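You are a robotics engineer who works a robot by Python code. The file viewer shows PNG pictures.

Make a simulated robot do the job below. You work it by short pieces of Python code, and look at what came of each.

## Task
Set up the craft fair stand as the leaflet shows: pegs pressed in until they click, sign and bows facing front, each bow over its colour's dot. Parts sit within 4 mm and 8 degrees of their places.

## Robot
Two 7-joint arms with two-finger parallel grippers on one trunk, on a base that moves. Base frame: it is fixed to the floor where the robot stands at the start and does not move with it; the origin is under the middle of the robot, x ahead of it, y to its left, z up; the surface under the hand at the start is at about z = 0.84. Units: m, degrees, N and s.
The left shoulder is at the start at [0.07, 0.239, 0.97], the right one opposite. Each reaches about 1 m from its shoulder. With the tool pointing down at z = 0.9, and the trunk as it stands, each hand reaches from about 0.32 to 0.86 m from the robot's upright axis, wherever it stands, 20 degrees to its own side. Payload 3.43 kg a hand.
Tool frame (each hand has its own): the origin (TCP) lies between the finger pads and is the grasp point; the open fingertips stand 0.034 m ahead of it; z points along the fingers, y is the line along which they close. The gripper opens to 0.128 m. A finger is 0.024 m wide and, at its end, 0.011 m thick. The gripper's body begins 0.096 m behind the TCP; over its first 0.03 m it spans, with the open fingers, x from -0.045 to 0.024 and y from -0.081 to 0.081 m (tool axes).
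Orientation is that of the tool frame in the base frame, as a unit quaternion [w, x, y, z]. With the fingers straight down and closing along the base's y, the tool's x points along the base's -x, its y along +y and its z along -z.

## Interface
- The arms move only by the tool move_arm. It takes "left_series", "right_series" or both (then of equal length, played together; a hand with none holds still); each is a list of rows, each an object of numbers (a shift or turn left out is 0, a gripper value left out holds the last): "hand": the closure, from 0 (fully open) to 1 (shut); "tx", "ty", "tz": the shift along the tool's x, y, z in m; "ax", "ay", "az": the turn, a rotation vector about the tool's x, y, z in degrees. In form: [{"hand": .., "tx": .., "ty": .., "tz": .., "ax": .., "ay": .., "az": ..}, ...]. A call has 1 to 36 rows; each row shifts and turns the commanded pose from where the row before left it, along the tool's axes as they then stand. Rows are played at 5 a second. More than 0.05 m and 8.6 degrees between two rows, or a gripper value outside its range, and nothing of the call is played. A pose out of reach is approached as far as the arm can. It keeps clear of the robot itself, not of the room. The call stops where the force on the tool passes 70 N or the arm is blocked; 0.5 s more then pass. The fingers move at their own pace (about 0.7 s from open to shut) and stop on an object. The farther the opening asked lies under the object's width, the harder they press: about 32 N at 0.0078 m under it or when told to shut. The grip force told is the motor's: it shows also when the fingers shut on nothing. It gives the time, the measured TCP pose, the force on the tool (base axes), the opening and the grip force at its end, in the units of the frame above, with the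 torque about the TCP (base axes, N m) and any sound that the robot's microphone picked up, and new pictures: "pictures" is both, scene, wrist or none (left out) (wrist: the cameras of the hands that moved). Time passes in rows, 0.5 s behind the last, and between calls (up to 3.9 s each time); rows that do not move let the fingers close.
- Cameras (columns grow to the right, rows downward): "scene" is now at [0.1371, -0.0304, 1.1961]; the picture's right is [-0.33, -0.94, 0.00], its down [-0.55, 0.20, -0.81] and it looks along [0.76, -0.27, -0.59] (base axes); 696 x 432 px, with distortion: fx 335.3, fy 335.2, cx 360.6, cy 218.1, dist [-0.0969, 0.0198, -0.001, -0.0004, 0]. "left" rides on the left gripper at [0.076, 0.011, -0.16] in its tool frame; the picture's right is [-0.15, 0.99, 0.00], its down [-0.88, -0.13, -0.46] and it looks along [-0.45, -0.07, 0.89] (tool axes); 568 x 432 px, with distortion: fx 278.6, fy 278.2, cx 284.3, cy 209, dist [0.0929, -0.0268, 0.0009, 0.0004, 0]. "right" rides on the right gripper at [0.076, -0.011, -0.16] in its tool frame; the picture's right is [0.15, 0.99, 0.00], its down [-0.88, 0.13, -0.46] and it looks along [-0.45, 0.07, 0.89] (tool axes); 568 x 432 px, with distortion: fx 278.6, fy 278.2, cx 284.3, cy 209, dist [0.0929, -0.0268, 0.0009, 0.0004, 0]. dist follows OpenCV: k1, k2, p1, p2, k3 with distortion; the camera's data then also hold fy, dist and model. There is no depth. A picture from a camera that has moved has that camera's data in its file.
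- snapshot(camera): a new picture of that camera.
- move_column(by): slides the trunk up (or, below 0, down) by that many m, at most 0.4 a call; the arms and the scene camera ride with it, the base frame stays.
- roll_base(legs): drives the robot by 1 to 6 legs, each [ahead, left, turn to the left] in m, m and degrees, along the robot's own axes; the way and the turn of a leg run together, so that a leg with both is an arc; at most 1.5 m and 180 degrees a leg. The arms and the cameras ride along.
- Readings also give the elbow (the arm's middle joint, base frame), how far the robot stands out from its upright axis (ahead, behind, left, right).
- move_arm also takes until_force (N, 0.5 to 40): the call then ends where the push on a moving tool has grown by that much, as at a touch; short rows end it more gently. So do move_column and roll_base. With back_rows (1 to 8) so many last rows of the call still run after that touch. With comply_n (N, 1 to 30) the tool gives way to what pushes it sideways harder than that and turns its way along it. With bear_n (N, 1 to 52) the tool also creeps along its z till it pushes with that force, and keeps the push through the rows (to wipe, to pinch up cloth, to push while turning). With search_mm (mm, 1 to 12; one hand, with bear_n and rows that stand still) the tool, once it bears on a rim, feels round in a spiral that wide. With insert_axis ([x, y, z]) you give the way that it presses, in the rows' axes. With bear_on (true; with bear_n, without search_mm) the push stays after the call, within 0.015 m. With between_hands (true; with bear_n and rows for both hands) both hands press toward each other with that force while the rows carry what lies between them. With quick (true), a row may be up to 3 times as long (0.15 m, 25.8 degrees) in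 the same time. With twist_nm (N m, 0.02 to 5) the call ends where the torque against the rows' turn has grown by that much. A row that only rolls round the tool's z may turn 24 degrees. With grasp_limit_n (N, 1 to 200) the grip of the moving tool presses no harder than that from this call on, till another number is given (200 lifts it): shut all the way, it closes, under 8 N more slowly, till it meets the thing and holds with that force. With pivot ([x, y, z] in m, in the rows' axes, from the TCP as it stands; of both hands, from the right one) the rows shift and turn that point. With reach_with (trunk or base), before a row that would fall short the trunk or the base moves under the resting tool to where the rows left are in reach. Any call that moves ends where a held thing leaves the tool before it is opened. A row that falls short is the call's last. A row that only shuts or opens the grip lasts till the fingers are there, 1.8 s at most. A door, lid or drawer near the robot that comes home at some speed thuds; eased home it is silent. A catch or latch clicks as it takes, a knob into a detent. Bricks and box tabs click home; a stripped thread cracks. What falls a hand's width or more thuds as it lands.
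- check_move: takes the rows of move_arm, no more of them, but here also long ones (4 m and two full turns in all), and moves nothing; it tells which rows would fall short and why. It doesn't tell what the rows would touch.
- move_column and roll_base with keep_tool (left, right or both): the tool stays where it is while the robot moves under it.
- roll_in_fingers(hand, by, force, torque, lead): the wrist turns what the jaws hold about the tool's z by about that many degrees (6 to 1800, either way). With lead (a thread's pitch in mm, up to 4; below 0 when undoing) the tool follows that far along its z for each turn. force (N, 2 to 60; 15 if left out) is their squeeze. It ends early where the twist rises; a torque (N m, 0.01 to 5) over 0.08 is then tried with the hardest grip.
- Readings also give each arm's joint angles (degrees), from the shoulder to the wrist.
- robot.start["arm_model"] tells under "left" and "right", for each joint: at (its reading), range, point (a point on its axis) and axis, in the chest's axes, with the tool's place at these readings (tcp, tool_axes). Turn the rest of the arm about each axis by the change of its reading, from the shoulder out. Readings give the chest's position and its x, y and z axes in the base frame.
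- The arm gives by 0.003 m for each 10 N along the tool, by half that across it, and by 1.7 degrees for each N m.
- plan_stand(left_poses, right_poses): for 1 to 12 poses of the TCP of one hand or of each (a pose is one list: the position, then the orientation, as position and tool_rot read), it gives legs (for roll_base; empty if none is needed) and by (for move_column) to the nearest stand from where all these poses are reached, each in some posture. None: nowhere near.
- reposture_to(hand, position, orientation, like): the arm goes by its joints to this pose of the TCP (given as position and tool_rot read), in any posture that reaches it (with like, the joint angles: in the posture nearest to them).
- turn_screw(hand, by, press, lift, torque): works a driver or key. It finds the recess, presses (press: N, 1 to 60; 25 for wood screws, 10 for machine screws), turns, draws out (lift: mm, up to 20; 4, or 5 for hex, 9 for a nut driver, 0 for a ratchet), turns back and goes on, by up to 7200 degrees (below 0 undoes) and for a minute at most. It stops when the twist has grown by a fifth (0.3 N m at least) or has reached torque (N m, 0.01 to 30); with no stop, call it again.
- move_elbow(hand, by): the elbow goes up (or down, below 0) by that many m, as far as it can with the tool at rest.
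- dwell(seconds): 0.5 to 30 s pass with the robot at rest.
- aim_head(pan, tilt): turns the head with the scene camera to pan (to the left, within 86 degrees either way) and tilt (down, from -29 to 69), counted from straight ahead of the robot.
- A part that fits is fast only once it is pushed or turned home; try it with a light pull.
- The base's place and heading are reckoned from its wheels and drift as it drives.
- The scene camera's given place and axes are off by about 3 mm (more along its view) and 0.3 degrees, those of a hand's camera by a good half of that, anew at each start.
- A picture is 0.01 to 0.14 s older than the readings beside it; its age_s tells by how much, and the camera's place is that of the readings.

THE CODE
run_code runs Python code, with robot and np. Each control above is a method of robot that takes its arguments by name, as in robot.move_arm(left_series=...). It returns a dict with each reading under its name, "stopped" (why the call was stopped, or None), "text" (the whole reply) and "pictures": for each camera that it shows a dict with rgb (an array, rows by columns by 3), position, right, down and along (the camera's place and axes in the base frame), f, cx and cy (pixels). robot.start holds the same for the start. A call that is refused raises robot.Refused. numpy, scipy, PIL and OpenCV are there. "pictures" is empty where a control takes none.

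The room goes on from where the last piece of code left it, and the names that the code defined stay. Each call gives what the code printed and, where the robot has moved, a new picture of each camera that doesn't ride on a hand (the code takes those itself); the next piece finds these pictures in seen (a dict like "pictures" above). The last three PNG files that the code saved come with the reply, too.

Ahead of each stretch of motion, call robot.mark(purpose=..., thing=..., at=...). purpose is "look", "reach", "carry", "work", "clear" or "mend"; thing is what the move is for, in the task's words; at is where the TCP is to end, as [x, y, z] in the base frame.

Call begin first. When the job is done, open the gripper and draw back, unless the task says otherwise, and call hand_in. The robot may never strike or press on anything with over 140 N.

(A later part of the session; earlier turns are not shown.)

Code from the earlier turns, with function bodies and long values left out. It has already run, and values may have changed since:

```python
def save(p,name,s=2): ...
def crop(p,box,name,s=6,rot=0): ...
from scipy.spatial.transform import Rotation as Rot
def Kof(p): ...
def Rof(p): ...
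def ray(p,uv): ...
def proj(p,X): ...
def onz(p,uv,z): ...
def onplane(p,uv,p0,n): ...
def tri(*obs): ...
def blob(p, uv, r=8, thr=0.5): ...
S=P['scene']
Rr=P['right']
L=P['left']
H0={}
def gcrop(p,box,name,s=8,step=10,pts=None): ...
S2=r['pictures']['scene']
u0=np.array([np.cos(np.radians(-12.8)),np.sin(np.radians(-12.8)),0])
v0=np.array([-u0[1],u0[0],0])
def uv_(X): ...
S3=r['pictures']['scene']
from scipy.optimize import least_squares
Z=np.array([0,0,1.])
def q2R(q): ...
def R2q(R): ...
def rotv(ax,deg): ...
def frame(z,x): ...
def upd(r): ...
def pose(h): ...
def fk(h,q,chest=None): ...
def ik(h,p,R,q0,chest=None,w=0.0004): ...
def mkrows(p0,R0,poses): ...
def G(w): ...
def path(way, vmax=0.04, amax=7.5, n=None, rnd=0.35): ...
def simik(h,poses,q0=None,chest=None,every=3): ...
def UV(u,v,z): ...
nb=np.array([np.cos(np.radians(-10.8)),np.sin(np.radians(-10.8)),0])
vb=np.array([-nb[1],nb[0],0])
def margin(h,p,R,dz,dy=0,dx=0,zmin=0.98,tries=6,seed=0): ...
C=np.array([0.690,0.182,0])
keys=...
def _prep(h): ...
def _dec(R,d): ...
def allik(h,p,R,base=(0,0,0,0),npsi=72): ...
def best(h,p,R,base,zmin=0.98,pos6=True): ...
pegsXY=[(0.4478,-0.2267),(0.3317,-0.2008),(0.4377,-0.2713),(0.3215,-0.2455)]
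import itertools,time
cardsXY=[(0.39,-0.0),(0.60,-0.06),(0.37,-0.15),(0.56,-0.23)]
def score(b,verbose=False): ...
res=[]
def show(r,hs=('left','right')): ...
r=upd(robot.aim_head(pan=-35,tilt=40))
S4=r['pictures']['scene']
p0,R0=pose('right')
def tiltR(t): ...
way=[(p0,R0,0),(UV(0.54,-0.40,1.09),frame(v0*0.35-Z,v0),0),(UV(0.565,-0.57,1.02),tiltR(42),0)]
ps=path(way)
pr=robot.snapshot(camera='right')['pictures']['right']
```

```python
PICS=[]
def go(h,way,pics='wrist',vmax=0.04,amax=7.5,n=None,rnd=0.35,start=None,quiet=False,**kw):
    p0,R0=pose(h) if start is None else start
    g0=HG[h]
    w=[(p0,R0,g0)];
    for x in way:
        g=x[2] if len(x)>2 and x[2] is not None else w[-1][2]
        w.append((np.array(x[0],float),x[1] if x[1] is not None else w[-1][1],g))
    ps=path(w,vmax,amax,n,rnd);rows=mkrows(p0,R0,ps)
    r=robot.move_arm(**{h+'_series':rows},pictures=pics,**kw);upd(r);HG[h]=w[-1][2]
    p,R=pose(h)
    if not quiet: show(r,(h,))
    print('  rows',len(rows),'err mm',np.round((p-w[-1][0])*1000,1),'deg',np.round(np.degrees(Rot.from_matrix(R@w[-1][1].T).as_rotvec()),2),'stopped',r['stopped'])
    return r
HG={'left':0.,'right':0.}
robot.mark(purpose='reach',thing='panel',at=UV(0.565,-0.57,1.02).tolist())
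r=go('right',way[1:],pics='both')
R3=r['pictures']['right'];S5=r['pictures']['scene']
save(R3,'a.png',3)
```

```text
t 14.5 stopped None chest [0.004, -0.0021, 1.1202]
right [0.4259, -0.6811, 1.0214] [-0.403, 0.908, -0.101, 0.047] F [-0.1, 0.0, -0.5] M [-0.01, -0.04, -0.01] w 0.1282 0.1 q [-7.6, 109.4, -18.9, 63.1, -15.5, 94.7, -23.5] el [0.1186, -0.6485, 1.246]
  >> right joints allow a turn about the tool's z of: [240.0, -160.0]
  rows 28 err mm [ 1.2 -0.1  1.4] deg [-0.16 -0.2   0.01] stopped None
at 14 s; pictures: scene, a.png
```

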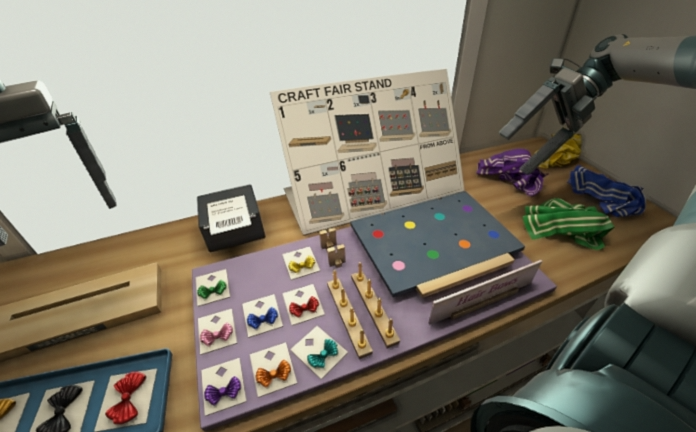

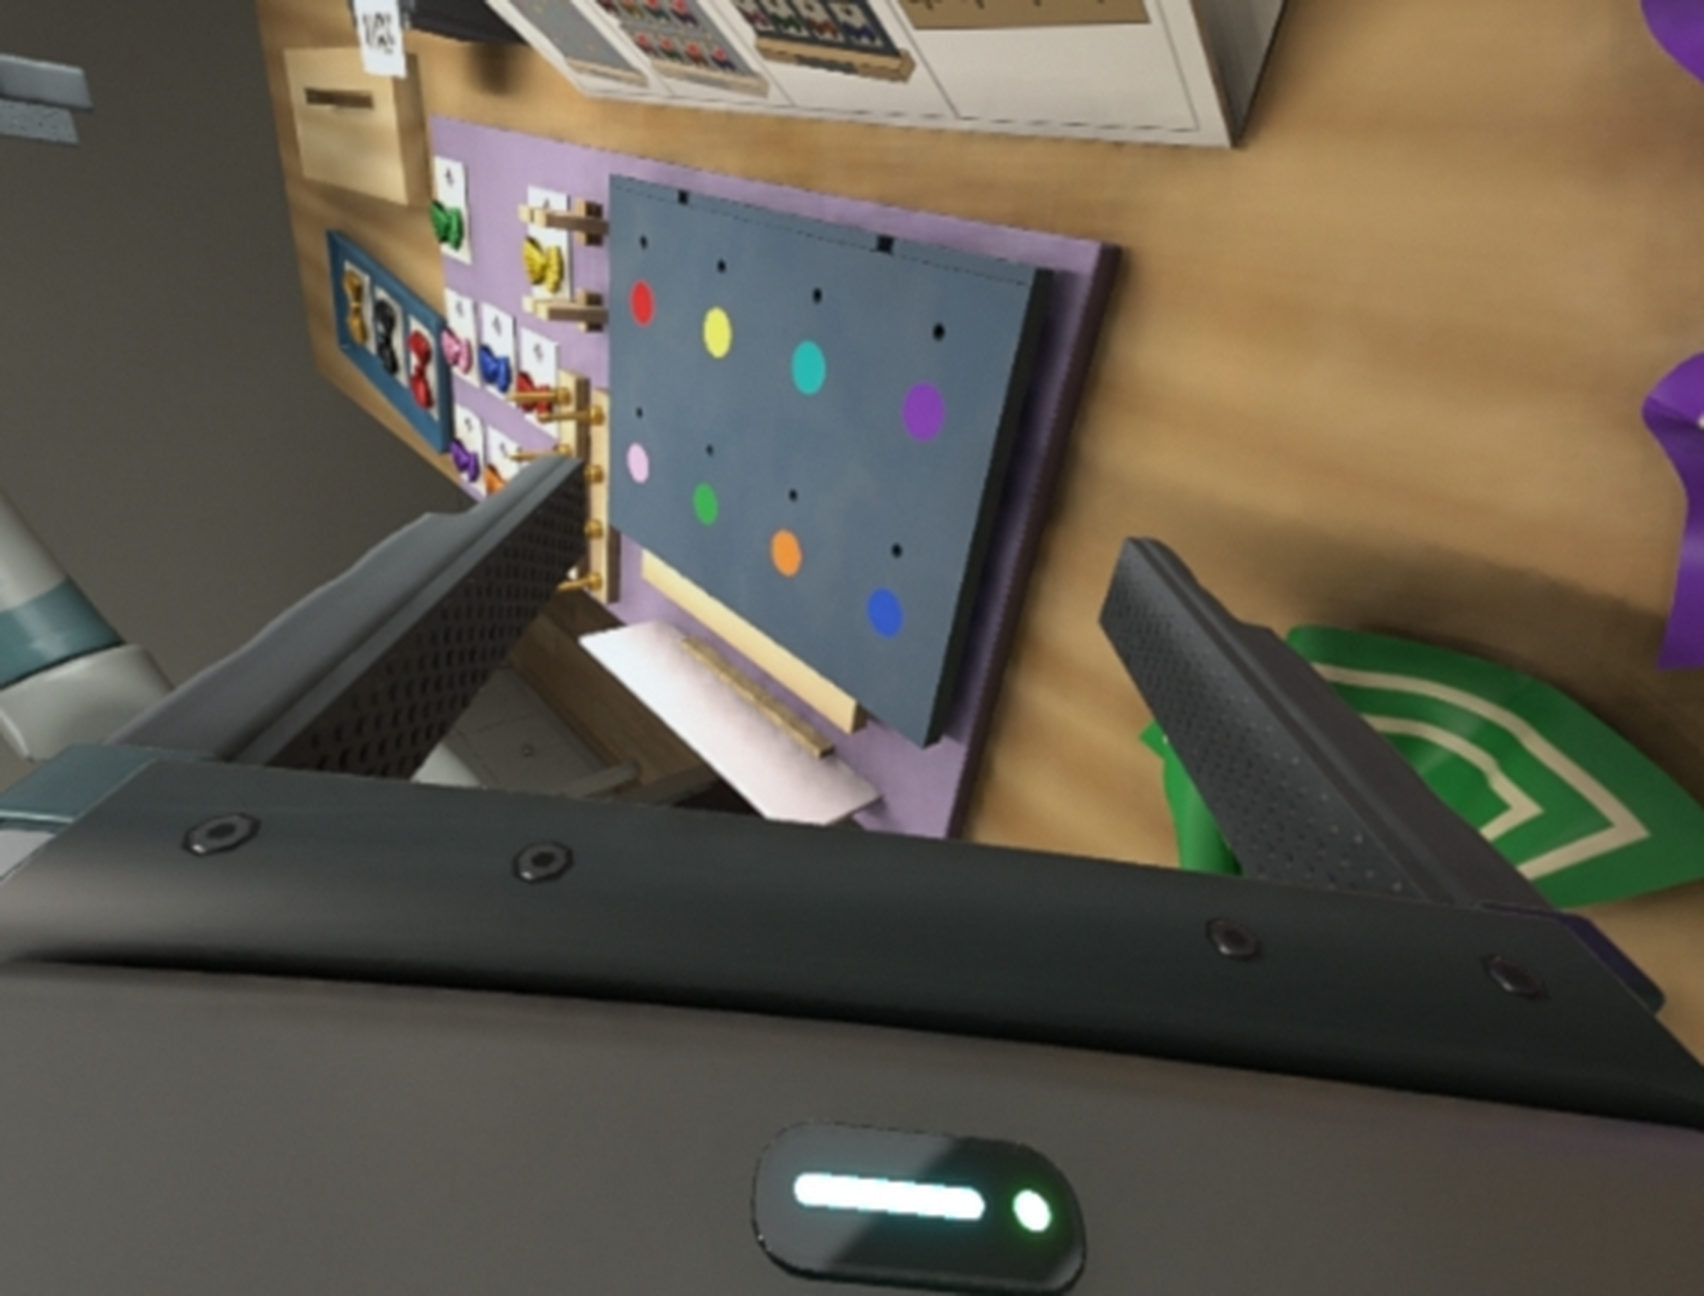

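```python
def blob2(p,uv,r,dark=False):
    # iterative centroid with local background plane
    a=p['rgb'].astype(float);c=np.array(uv,float)
    for it in range(3):
        u,v=int(round(c[0])),int(round(c[1]));R_=int(np.ceil(r))+2
        if u-R_<0 or v-R_<0 or u+R_>=a.shape[1] or v+R_>=a.shape[0]: return None
        w=a[v-R_:v+R_+1,u-R_:u+R_+1];ys,xs=np.mgrid[v-R_:v+R_+1,u-R_:u+R_+1];d=np.hypot(xs-c[0],ys-c[1])
        ring=(d>r)&(d<=r+2);bg=np.median(w[ring],0)
        dd=(bg-w).sum(2) if dark else np.linalg.norm(w-bg,axis=2)
        dd=dd*(d<=r);m=np.percentile(dd[d<=r],98) if not dark else dd.max()
        wt=np.clip((dd-0.25*m)/(0.5*m),0,1)
        if wt.sum()<=0: return None
        c=np.array([(xs*wt).sum(),(ys*wt).sum()])/wt.sum()
    return c
names=['red','yellow','teal','purple','pink','green','orange','blue']
X0={}
for k in names:
    X0['h'+k]=H0[k].copy(); X0['d'+k]=H0[k]-0.030*u0
views={'S':(S,'scene'),'S2':(S2,'scene'),'S5':(S5,'scene'),'Rr':(Rr,'right'),'R3':(R3,'right'),'L':(L,'left'),'S3':(S3,'scene')}
OBS=[]
for vn in('S','S2','S5','Rr','R3'):
    p=views[vn][0]
    for k,X in X0.items():
        uv=proj(p,X)[0];dist=(X-p['position'])@p['along'];sc=p['f']/dist
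        c=blob2(p,uv,sc*(0.0075 if k[0]=='h' else 0.0155),dark=k[0]=='h')
        if c is None or np.linalg.norm(c-uv)>6: print('miss',vn,k,uv,c);continue
        OBS.append((vn,k,c,0.25 if k[0]=='h' else 0.3))
# card holes
cardh={'green':(278,223),'yellow':(375.7,216.7),'pink':(273,262.3),'blue':(324.3,256.7),'red':(371.7,254.7),'purple':(266.5,315.3),'orange':(325.3,310.3),'teal':(375,306.2)}
for k,uv in cardh.items():
    X=onz(S,uv,0.8625);X0['c'+k]=X
    for vn in('S','S2','S3','S5','Rr','L'):
        if (vn,k) in[('Rr','yellow')]: continue
        p=views[vn][0];q=proj(p,X)[0];dist=(X-p['position'])@p['along'];sc=p['f']/dist
        if not(10<q[0]<p['rgb'].shape[1]-10 and 10<q[1]<422) or dist<0.1: continue
        c=blob2(p,q,sc*0.0085,dark=True)
        if c is None or np.linalg.norm(c-q)>5: print('miss',vn,k,q,c);continue
        OBS.append((vn,'c'+k,c,0.6))
for i,(a,b) in enumerate([((216.3,237.7),(235.7,103)),((28.7,254.3),(474,110)),((227.3,200.3),(239.3,183.8)),((194.7,216.3),(273.5,156)),((196.3,212.2),(273.5,165)),((80,226.7),(418.7,160.7)),((82.7,222),(416.7,169.3))]):
    X0['b%d'%i]=tri((S,a),(L,b))[0];OBS+=[('S','b%d'%i,np.array(a),0.5),('L','b%d'%i,np.array(b),0.5)]
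CAL={c:np.zeros(6) for c in('scene','left','right')}
def cor(p,c,x=None,dp=np.zeros(6)):
    x=(CAL[c] if x is None else x)+dp;R=Rof(p);q=dict(p)
    q['position']=np.array(p['position'])+R@x[:3];R=R@Rot.from_rotvec(x[3:]).as_matrix();q['right'],q['down'],q['along']=R.T;return q
def bundle(views,OBS,X0,verbose=True,extra=None):
    vs=list(views);ks=[k for k in X0 if sum(o[1]==k for o in OBS)>=2];cs=['scene','left','right']
    sg=np.r_[[.003,.003,.005,.005,.005,.005],[.0018,.0018,.0028,.003,.003,.003]*2]
    sv=np.tile([.0003]*3+[.0006]*3,len(vs))
    ob={v:[o for o in OBS if o[0]==v and o[1] in ks] for v in vs}
    def res(x):
        c=x[:18].reshape(3,6);d=x[18:18+6*len(vs)].reshape(-1,6);Xs=x[18+6*len(vs):].reshape(-1,3);o=[]
        for i,v in enumerate(vs):
            if not ob[v]: continue
            p=cor(views[v][0],views[v][1],c[cs.index(views[v][1])],d[i])
            e=proj(p,Xs[[ks.index(q[1]) for q in ob[v]]])-np.array([q[2] for q in ob[v]]);o.append((e/np.array([q[3] for q in ob[v]])[:,None]).ravel())
        ex=[] if extra is None else extra(dict(zip(ks,Xs)),dict(zip(cs,c)))
        return np.r_[np.concatenate(o),x[:18]/sg,x[18:18+6*len(vs)]/sv,ex]
    x0=np.r_[np.concatenate([CAL[c] for c in cs]),np.zeros(6*len(vs)),np.concatenate([X0[k] for k in ks])]
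    s=least_squares(res,x0,loss='soft_l1',f_scale=2,x_scale=0.001,max_nfev=30)
    cov=np.linalg.inv(s.jac.T@s.jac);sd=np.sqrt(np.diag(cov))
    for i,c in enumerate(cs):
        CAL[c]=s.x[6*i:6*i+6].copy();print(c,np.round(CAL[c][:3]*1000,1),np.round(np.degrees(CAL[c][3:]),2),'+-',np.round(sd[6*i:6*i+3]*1000,1),np.round(np.degrees(sd[6*i+3:6*i+6]),2))
    e=res(s.x);j=0
    for i,v in enumerate(vs):
        n=2*len(ob[v])
        if n and verbose: print(v,n//2,'rms',round(float(np.sqrt((e[j:j+n]**2).mean())),2),'max',round(float(abs(e[j:j+n]).max()),1),ob[v][abs(e[j:j+n]).argmax()//2][1],np.round(s.x[18+6*i:21+6*i]*1000,1),np.round(np.degrees(s.x[21+6*i:24+6*i]),2))
        j+=n
    return dict(zip(ks,s.x[18+6*len(vs):].reshape(-1,3))),dict(zip(vs,s.x[18:18+6*len(vs)].reshape(-1,6)))
XB,DV=bundle(views,OBS,X0)
for k,v in XB.items(): print(k,uv_(v))
```

```text
miss Rr dblue [128.1385  -4.2521] None
scene [-0.1  2.3  0. ] [0.01 0.21 0.12] +- [0.8 1.5 0.9] [0.1  0.08 0.05]
left [ 0.9 -0.3  1.1] [-0.01 -0.06  0.05] +- [1.2 1.3 1.4] [0.15 0.13 0.13]
right [-0.4  0.5 -1.3] [-0.24  0.04  0.03] +- [0.9 0.9 1.5] [0.1  0.1  0.09]
S 31 rms 0.22 max 0.6 hred [-0.  -0.  -0.1] [ 0. -0.  0.]
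S2 22 rms 0.29 max 0.8 cgreen [-0.   0.1  0.1] [-0.01  0.   -0.01]
S5 24 rms 0.29 max 0.7 hpurple [ 0.  -0.1 -0. ] [0.01 0.01 0.  ]
Rr 22 rms 0.22 max 0.7 hgreen [-0.   0.  -0.1] [-0.   -0.01  0.01]
R3 16 rms 0.21 max 0.7 hpink [ 0.  -0.   0.1] [-0.01  0.01 -0.  ]
L 12 rms 0.2 max 0.4 cpink [ 0. -0.  0.] [-0. -0.  0.]
S3 7 rms 0.21 max 0.5 cyellow [0. 0. 0.] [-0.  0.  0.]
hred [ 0.5998 -0.2405  0.8819]
dred [ 0.5696 -0.2404  0.8822]
hyellow [ 0.5999 -0.3127  0.8818]
dyellow [ 0.5697 -0.3126  0.8819]
hteal [ 0.5999 -0.3848  0.8815]
dteal [ 0.5697 -0.3847  0.8818]
hpurple [ 0.5999 -0.457   0.8813]
dpurple [ 0.5697 -0.457   0.8817]
hpink [ 0.5095 -0.2402  0.8821]
dpink [ 0.4793 -0.2402  0.8822]
hgreen [ 0.5097 -0.3125  0.8818]
dgreen [ 0.4793 -0.3124  0.882 ]
horange [ 0.5096 -0.3845  0.8817]
dorange [ 0.4793 -0.3846  0.8819]
hblue [ 0.5096 -0.4567  0.8815]
dblue [ 0.4793 -0.4566  0.8816]
cgreen [0.597  0.0834 0.8631]
cyellow [ 0.5961 -0.0809  0.8618]
cpink [0.5025 0.0837 0.8617]
cblue [0.5061 0.0095 0.8613]
cred [ 0.5026 -0.0601  0.8609]
cpurple [0.4078 0.0838 0.8614]
corange [0.4079 0.012  0.861 ]
cteal [ 0.4071 -0.05    0.8607]
b0 [0.567  0.1784 0.8634]
b1 [0.5567 0.4767 0.864 ]
b2 [0.6766 0.1824 0.8637]
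b3 [0.6314 0.2299 0.8637]
b4 [0.6444 0.2306 0.8635]
b5 [0.6249 0.4303 0.8631]
b6 [0.6367 0.4307 0.8647]
at 14 s; pictures: none, as the robot has not moved
```

```python
cS,cS2,cS5,cRr,cR3,cL,cS3=[cor(*views[v],dp=DV[v]) for v in('S','S2','S5','Rr','R3','L','S3')]
gcrop(R3,(270,60,400,290),'a.png',7)
gcrop(R3,(370,0,568,310),'b.png',5)
gcrop(R3,(150,45,250,130),'c.png',14)
```

```text
at 14 s; pictures: a.png, b.png, c.png
```

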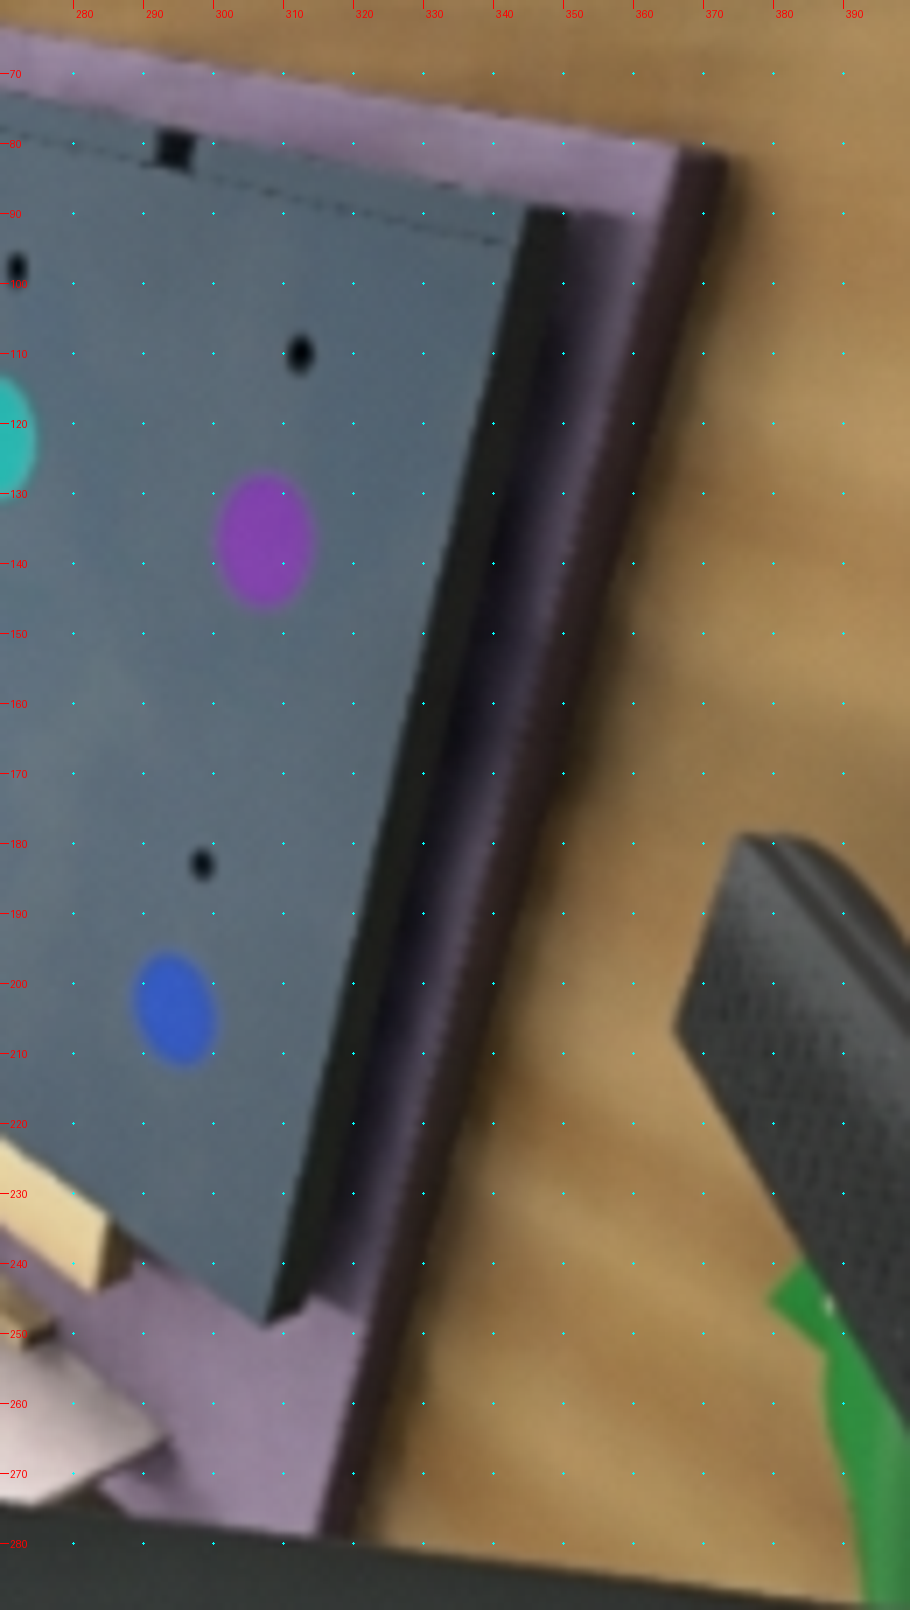

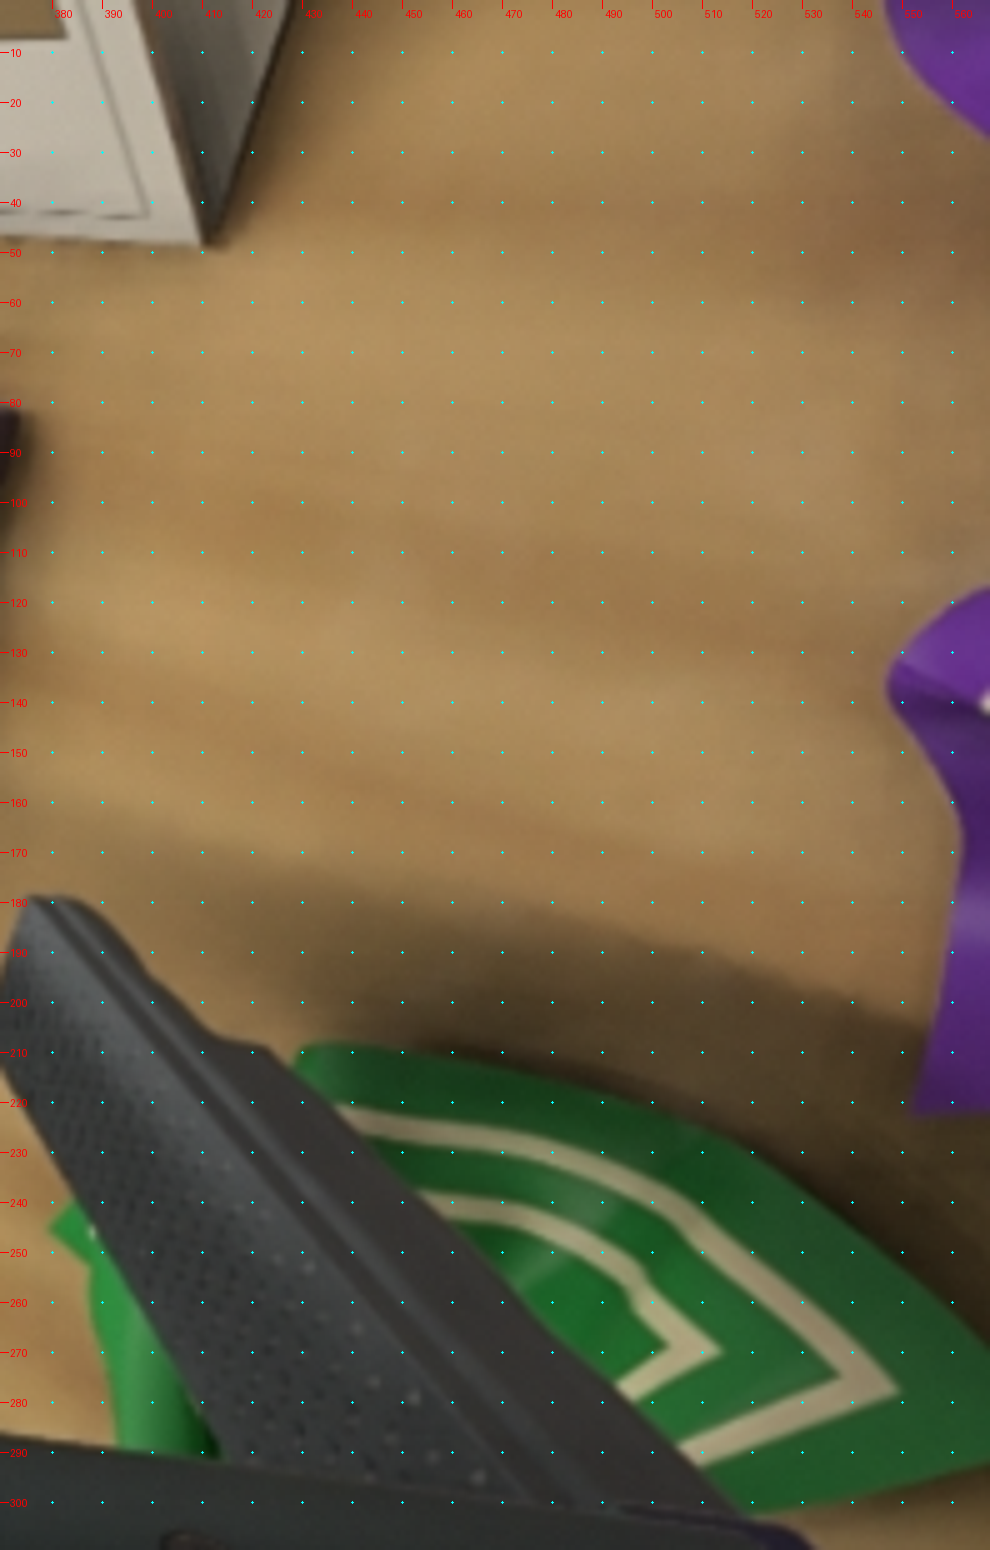

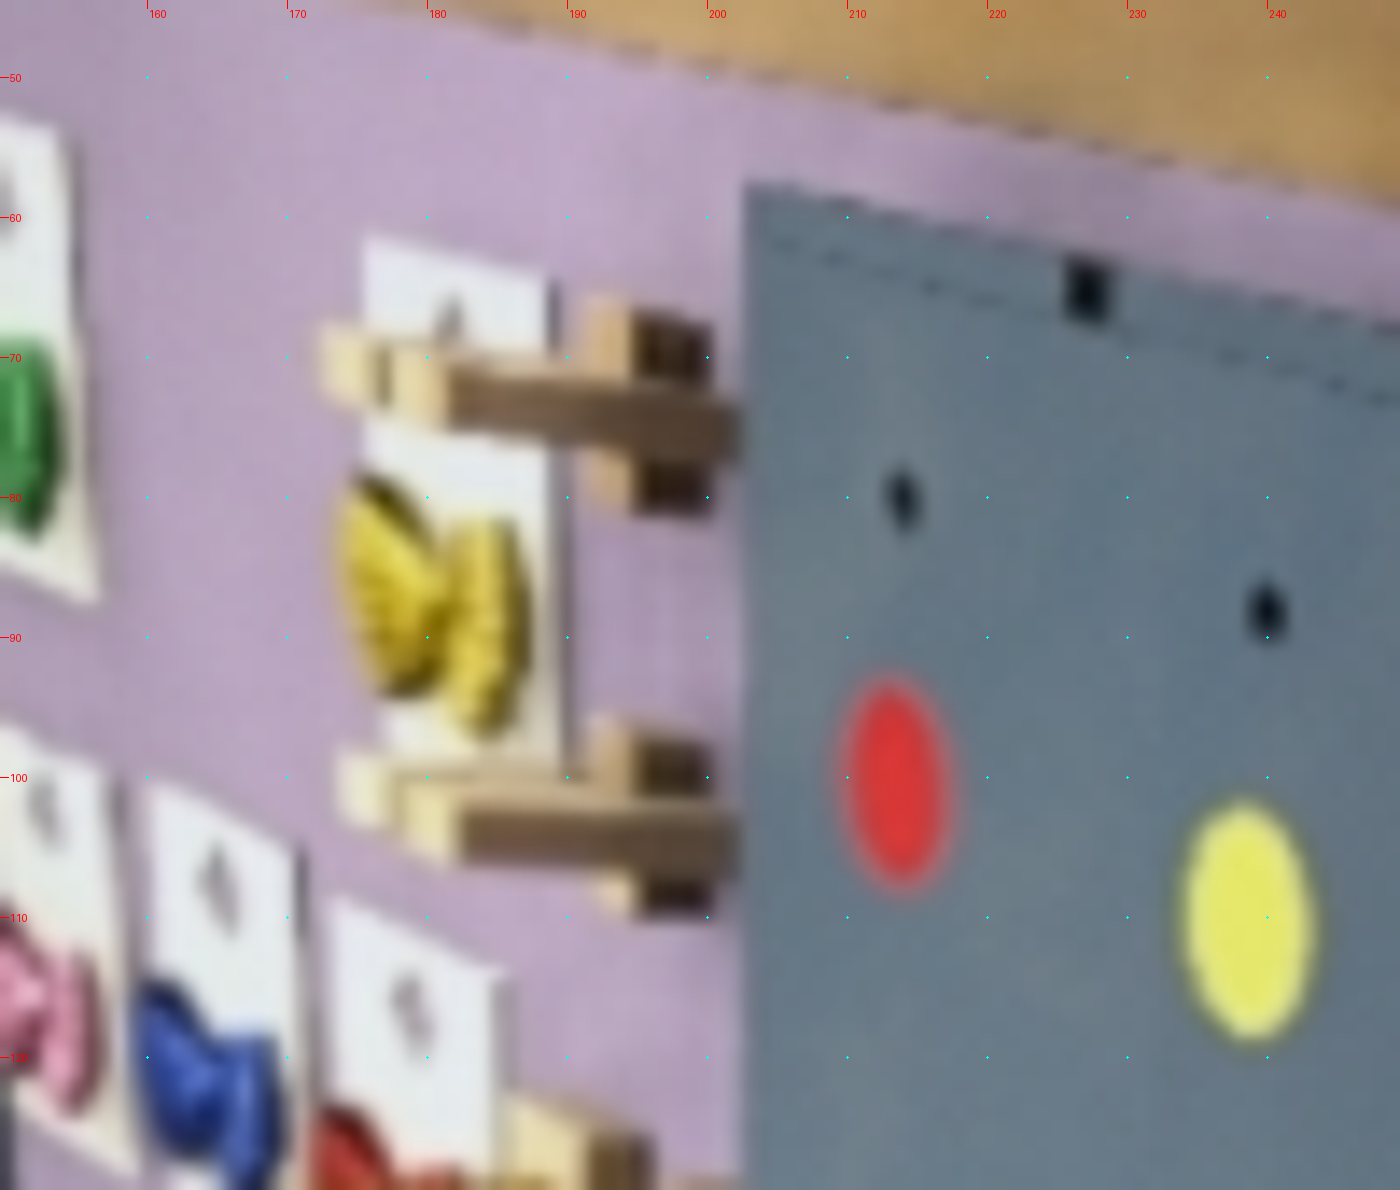

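```python
zt=0.8817
for nm,a in [('TR',(344.7,89)),('BR',(307,249)),('TL',(202.7,57.5)),('tab R top',(285,233)),('tab R end',(283,244.3)),('notchR a',(292.3,78)),('notchR b',(297.7,79)),('notchR c',(296.7,84.3)),('notchR d',(291.5,83.3)),('notchL a',(225.5,62.7)),('notchL b',(229,63.5)),('notchL c',(229,67.7))]:
    print(nm,uv_(onz(cR3,a,zt)))
for nm,a in [('BL',(487,271.3)),('tab L',(518.5,268)),('tab L end',(525.7,278.7)),('tab R end',(650.3,263.3)),('tab R',(640.7,254.3))]: print('S',nm,uv_(onz(cS,a,zt)))
print('Rr',uv_(onz(cRr,(352.3,44.5),zt)),uv_(onz(cRr,(325.8,7.5),zt)),uv_(onz(cRr,(319,27),zt)))
vE=-0.4928
print('thick',uv_(onplane(cR3,(350.7,89.5),vE*v0,v0)),uv_(onplane(cR3,(313.5,246.5),vE*v0,v0)))
print('mat near corner',uv_(tri((cS2,(448.3,254.3)),(cS5,(556.3,285.3)))[0]))
print('mat far left',tri((cS,(259.7,212.5)),(cR3,(143.7,39)),(cL,(194.3,150.7))))
for z in(0.857,0.859,0.861): print('mat edge',z,uv_(onz(cR3,(367,80.5),z)),uv_(onz(cR3,(314.7,278),z)),uv_(onz(cS,(683,283.7),z)),uv_(onz(cS2,(426,243),z)))
print('table',uv_(onplane(cR3,(374,81.7),-0.499*v0,v0)))
print('green stripes',[ (uv_(x[0]),x[1]) for x in [tri((cS5,(553.5,200.3)),(cR3,(545,276.5))),tri((cS5,(552.7,206.7)),(cR3,(509,269.3))),tri((cS5,(525,206)),(cR3,(379.5,245)))]])
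for a in[(430,208),(480,214),(520,231),(567,268)]: print('green edge',uv_(onz(cR3,a,0.85)))
for a in[(547,137),(562,165),(552,222)]: print('purple edge',uv_(onz(cR3,a,0.86)),uv_(onz(cR3,a,0.88)))
print(tri((cS5,(530.5,195)),(cS2,(399.5,187.5))),uv_(tri((cS5,(530.5,195)),(cR3,(552,222)))[0]),tri((cS5,(530.5,195)),(cR3,(552,222)))[1],uv_(tri((cS5,(514,183)),(cR3,(547,137)))[0]),tri((cS5,(514,183)),(cR3,(547,137)))[1])
p,R=pose('right')
for sy in(1,-1):
  for sx in(1,-1): print('tip',sx,sy,proj(cR3,p+R@np.array([sx*0.012,sy*0.064,0.034])))
print('step',[R.T@(onplane(cR3,a,p+R@np.array([0.012,0,0]),R[:,0])-p) for a in[(375.5,179),(386,180.5),(400,196),(412,207),(423,209),(470,258),(517,301)]])
```

```text
TR [ 0.6274 -0.4945  0.8817]
BR [ 0.4277 -0.4938  0.8817]
TL [ 0.6275 -0.2036  0.8817]
tab R top [ 0.4278 -0.4492  0.8817]
tab R end [ 0.4079 -0.4492  0.8817]
notchR a [ 0.6274 -0.417   0.8817]
notchR b [ 0.6275 -0.4261  0.8817]
notchR c [ 0.622  -0.4258  0.8817]
notchR d [ 0.6218 -0.4169  0.8817]
notchL a [ 0.6277 -0.2716  0.8817]
notchL b [ 0.6277 -0.281   0.8817]
notchL c [ 0.6224 -0.2814  0.8817]
S BL [ 0.4279 -0.2028  0.8817]
S tab L [ 0.4278 -0.2484  0.8817]
S tab L end [ 0.4078 -0.2482  0.8817]
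S tab R end [ 0.4078 -0.448   0.8817]
S tab R [ 0.4271 -0.4486  0.8817]
Rr [ 0.4286 -0.2037  0.8817] [ 0.4083 -0.2485  0.8817] [ 0.4271 -0.2481  0.8817]
thick [ 0.6273 -0.4928  0.869 ] [ 0.4258 -0.4928  0.8669]
mat near corner [ 0.3436 -0.5112  0.8455]
mat far left (array([ 0.6457, -0.0246,  0.8576]), [0.0017, 0.0012, 0.0009])
mat edge 0.857 [ 0.6376 -0.5013  0.857 ] [ 0.3706 -0.5008  0.857 ] [ 0.3831 -0.4995  0.857 ] [ 0.3847 -0.498   0.857 ]
mat edge 0.859 [ 0.6376 -0.5026  0.859 ] [ 0.3725 -0.5021  0.859 ] [ 0.3817 -0.4965  0.859 ] [ 0.3831 -0.4955  0.859 ]
mat edge 0.861 [ 0.6376 -0.5039  0.861 ] [ 0.3745 -0.5034  0.861 ] [ 0.3802 -0.4936  0.861 ] [ 0.3816 -0.4929  0.861 ]
table [ 0.6373 -0.499   0.8397]
green stripes [(array([ 0.5293, -0.695 ,  0.8637]), [0.0029, 0.0029]), (array([ 0.5173, -0.6779,  0.8578]), [0.0001, 0.0001]), (array([ 0.5074, -0.5809,  0.8941]), [0.0119, 0.0119])]
green edge [ 0.5366 -0.6042  0.85  ]
green edge [ 0.549 -0.642  0.85 ]
green edge [ 0.5478 -0.6705  0.85  ]
green edge [ 0.5346 -0.7043  0.85  ]
purple edge [ 0.6198 -0.6552  0.86  ] [ 0.6214 -0.6571  0.88  ]
purple edge [ 0.6046 -0.6703  0.86  ] [ 0.6072 -0.6711  0.88  ]
purple edge [ 0.5657 -0.683   0.86  ] [ 0.5712 -0.6829  0.88  ]
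(array([ 0.4252, -0.7959,  0.8409]), [0.0018, 0.0018]) [ 0.5723 -0.6761  0.854 ] [0.0106, 0.0106] [ 0.6229 -0.6534  0.8636] [0.0035, 0.0035]
tip 1 1 [[372.1705 176.569 ]]
tip -1 1 [[362.9967 205.4695]]
tip 1 -1 [[195.5293 151.4997]]
tip -1 -1 [[195.6737 183.0318]]
step [array([0.012 , 0.0652, 0.0295]), array([0.012 , 0.0727, 0.0293]), array([0.012 , 0.0729, 0.0027]), array([ 0.012 ,  0.0744, -0.0122]), array([ 0.012 ,  0.0805, -0.013 ]), array([ 0.012 ,  0.0798, -0.0592]), array([ 0.012 ,  0.0817, -0.0831])]
at 14 s; pictures: none, as the robot has not moved
```

```python
TIP=np.array([0,0.064,0.034])
def lowtip(v,z,t,u=0.58):
    R=tiltR(t);return (UV(u,v,z)-R@TIP,R,0)
robot.mark(purpose='reach',thing='panel',at=lowtip(-0.512,0.875,16)[0].tolist())
r=go('right',[lowtip(-0.512,0.875,16)],pics='both',vmax=0.025,amax=5)
R4=r['pictures']['right'];S6=r['pictures']['scene']
save(R4,'a.png',3);gcrop(S6,(440,100,696,280),'b.png',6,step=1000)
```

```text
t 16.4 stopped None chest [0.0042, -0.0022, 1.1202]
right [0.4469, -0.6413, 0.9462] [-0.6, 0.792, -0.089, 0.065] F [-0.8, -0.4, -1.3] M [-0.02, -0.01, -0.02] w 0.1282 0.1 q [-51.0, 102.0, 10.5, 55.3, 7.1, 102.5, -33.7] el [0.1663, -0.6592, 1.1547]
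  >> right joints allow a turn about the tool's z of: [230.0, -140.0]
  rows 7 err mm [-1.9  1.1  0.3] deg [0.31 0.16 0.14] stopped None
at 16 s; pictures: scene, a.png, b.png
```

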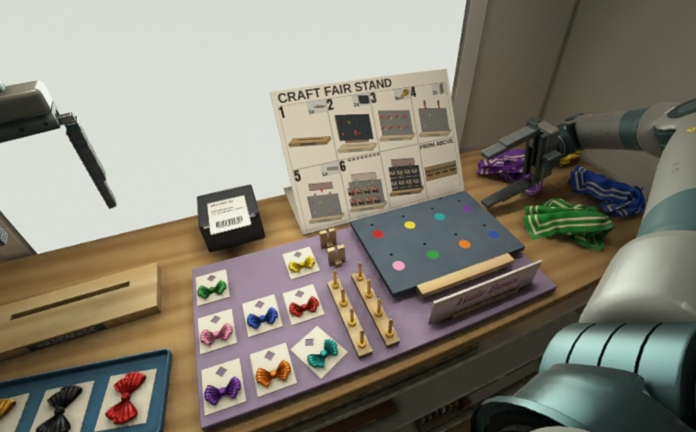

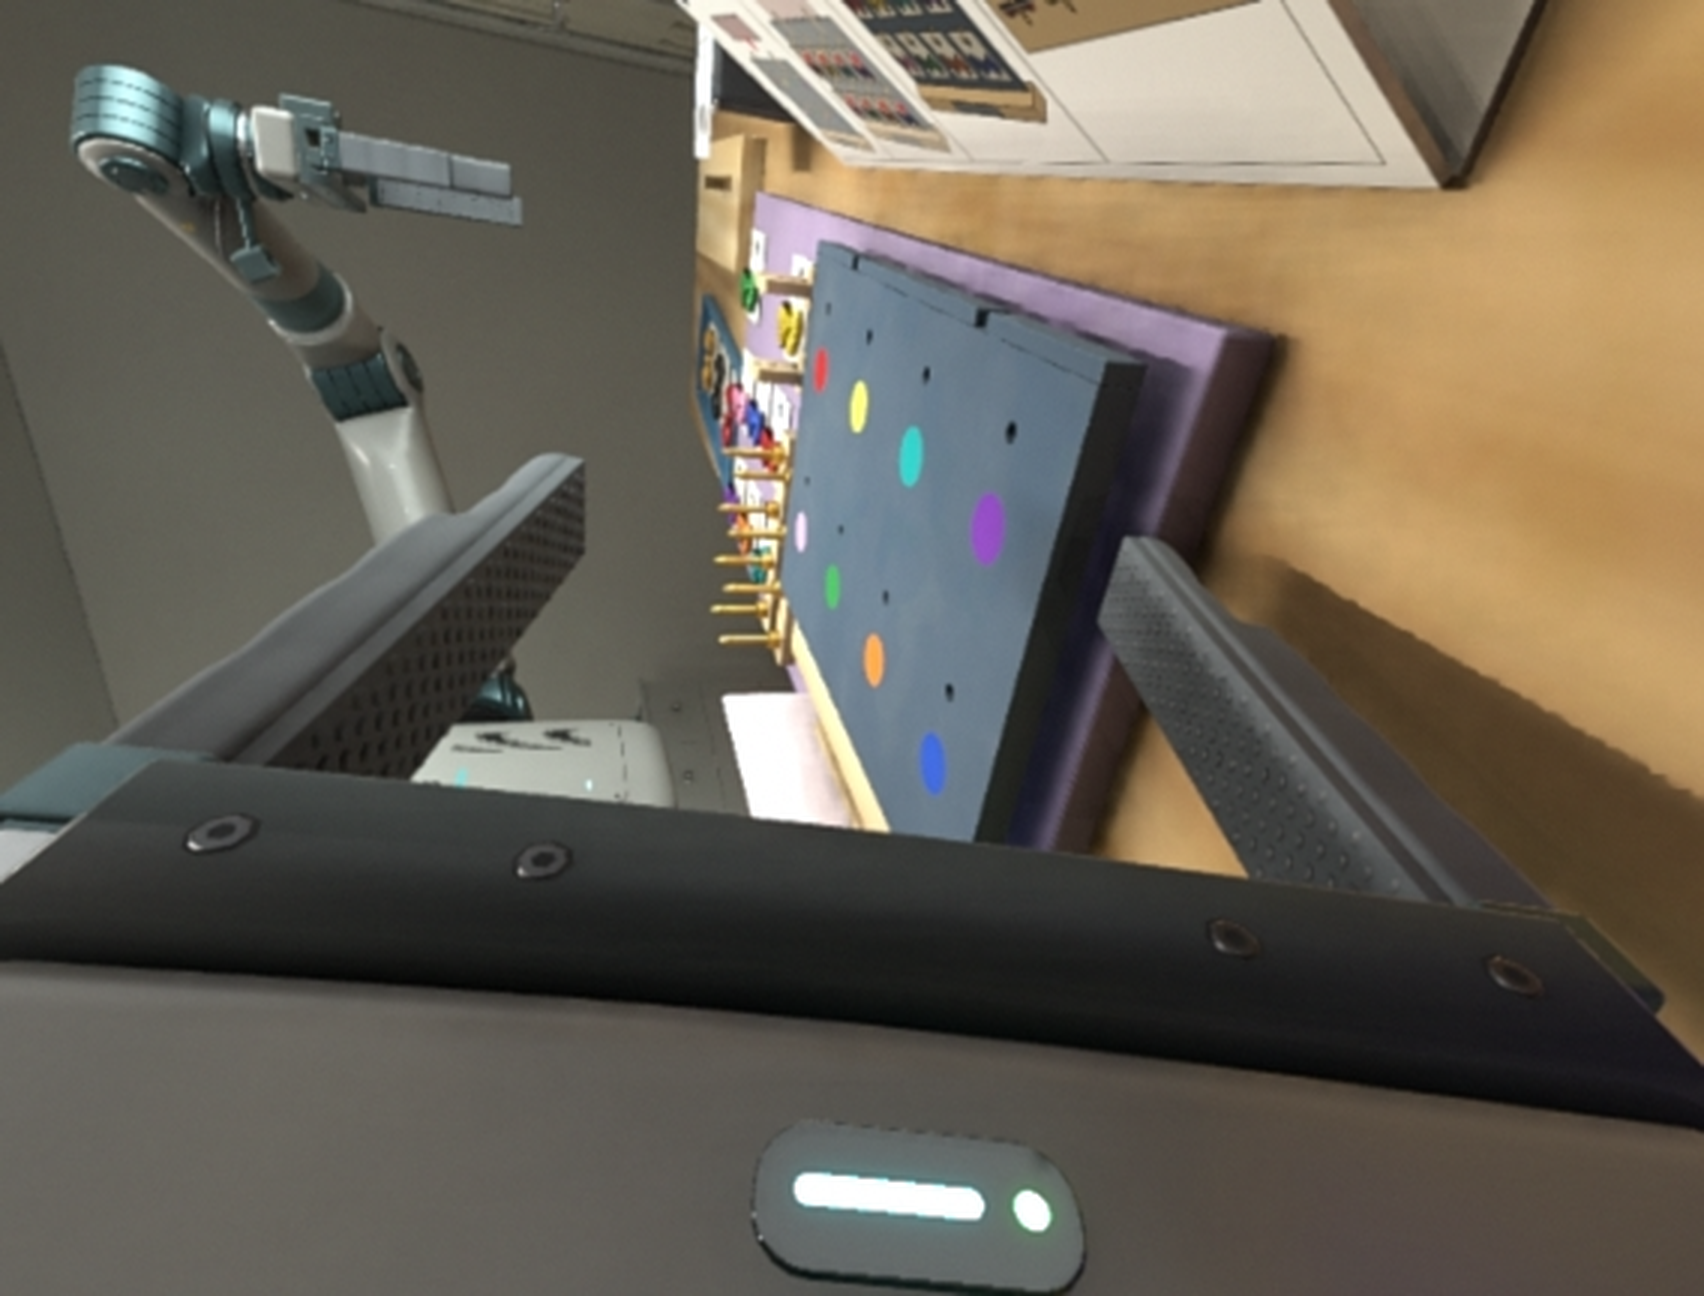

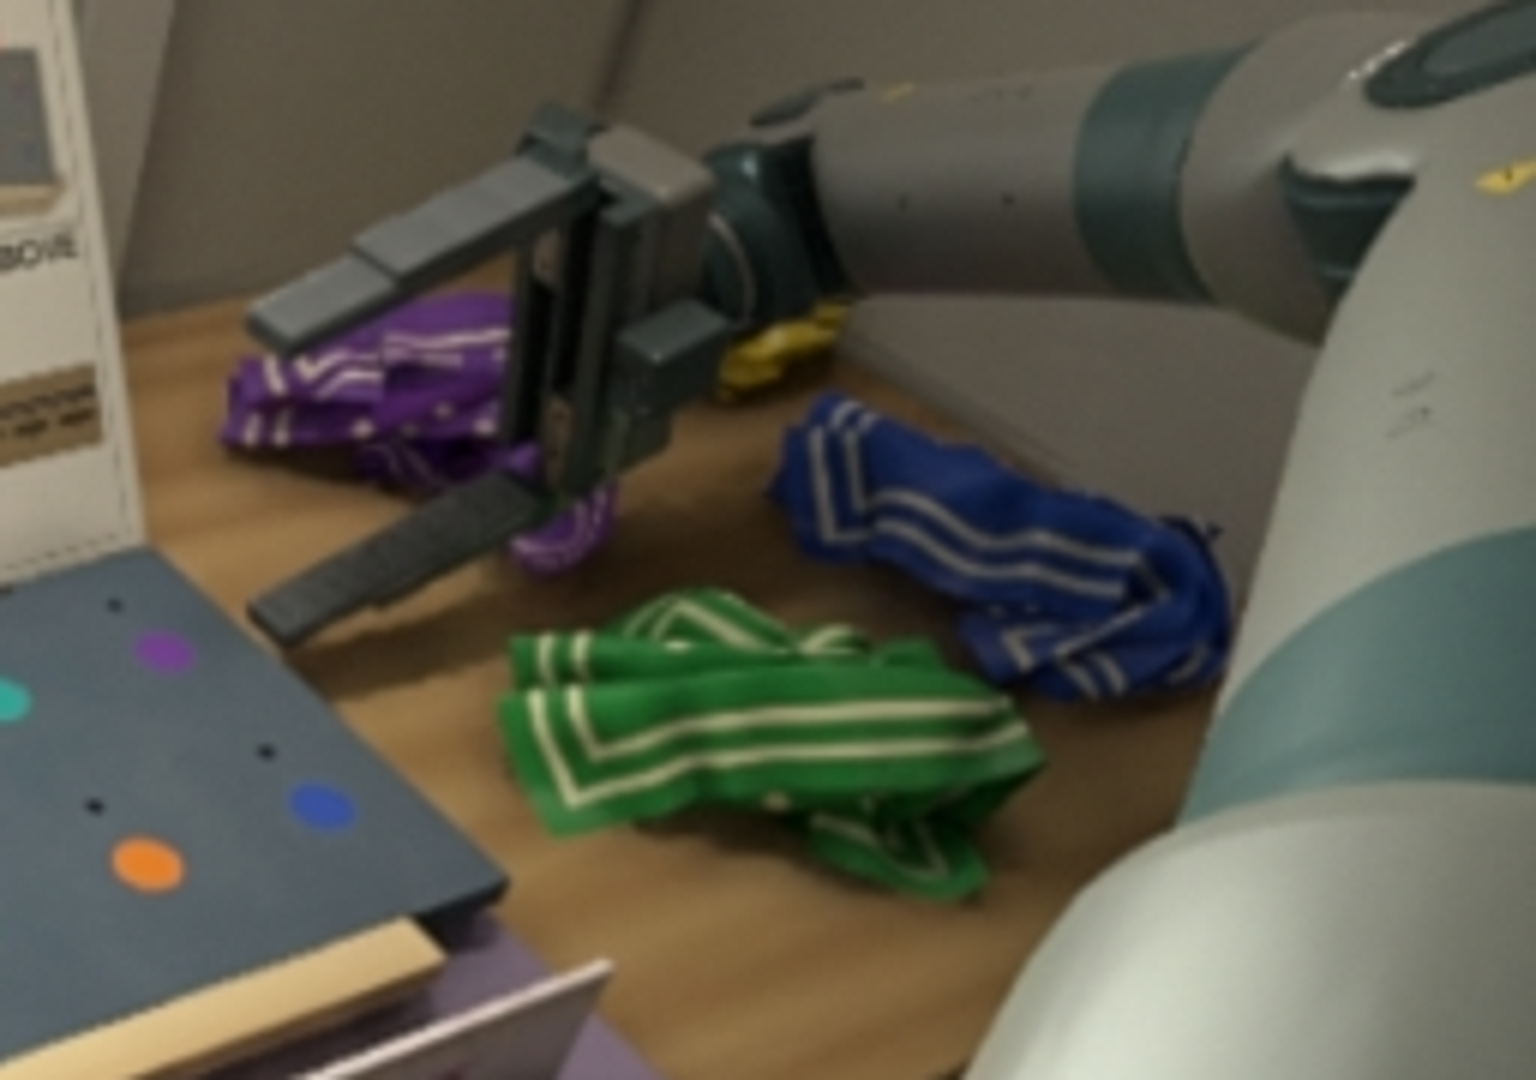

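```python
r=robot.snapshot(camera='right');print(r['text'][:900]);R4b=r['pictures']['right'];print(R4['position'],R4b['position'],R4['along'],R4b['along'])
def gam(p,g=0.45): return (255*(p['rgb']/255.)**g).astype(np.uint8)
gcrop(gam(R4b),(320,100,440,290),'a.png',8)
```

```text
taken
[ 0.4886 -0.8054  0.9995] [ 0.4886 -0.8054  0.9995] [-0.2568  0.9166 -0.3062] [-0.2568  0.9166 -0.3062]
at 16 s; pictures: a.png
```

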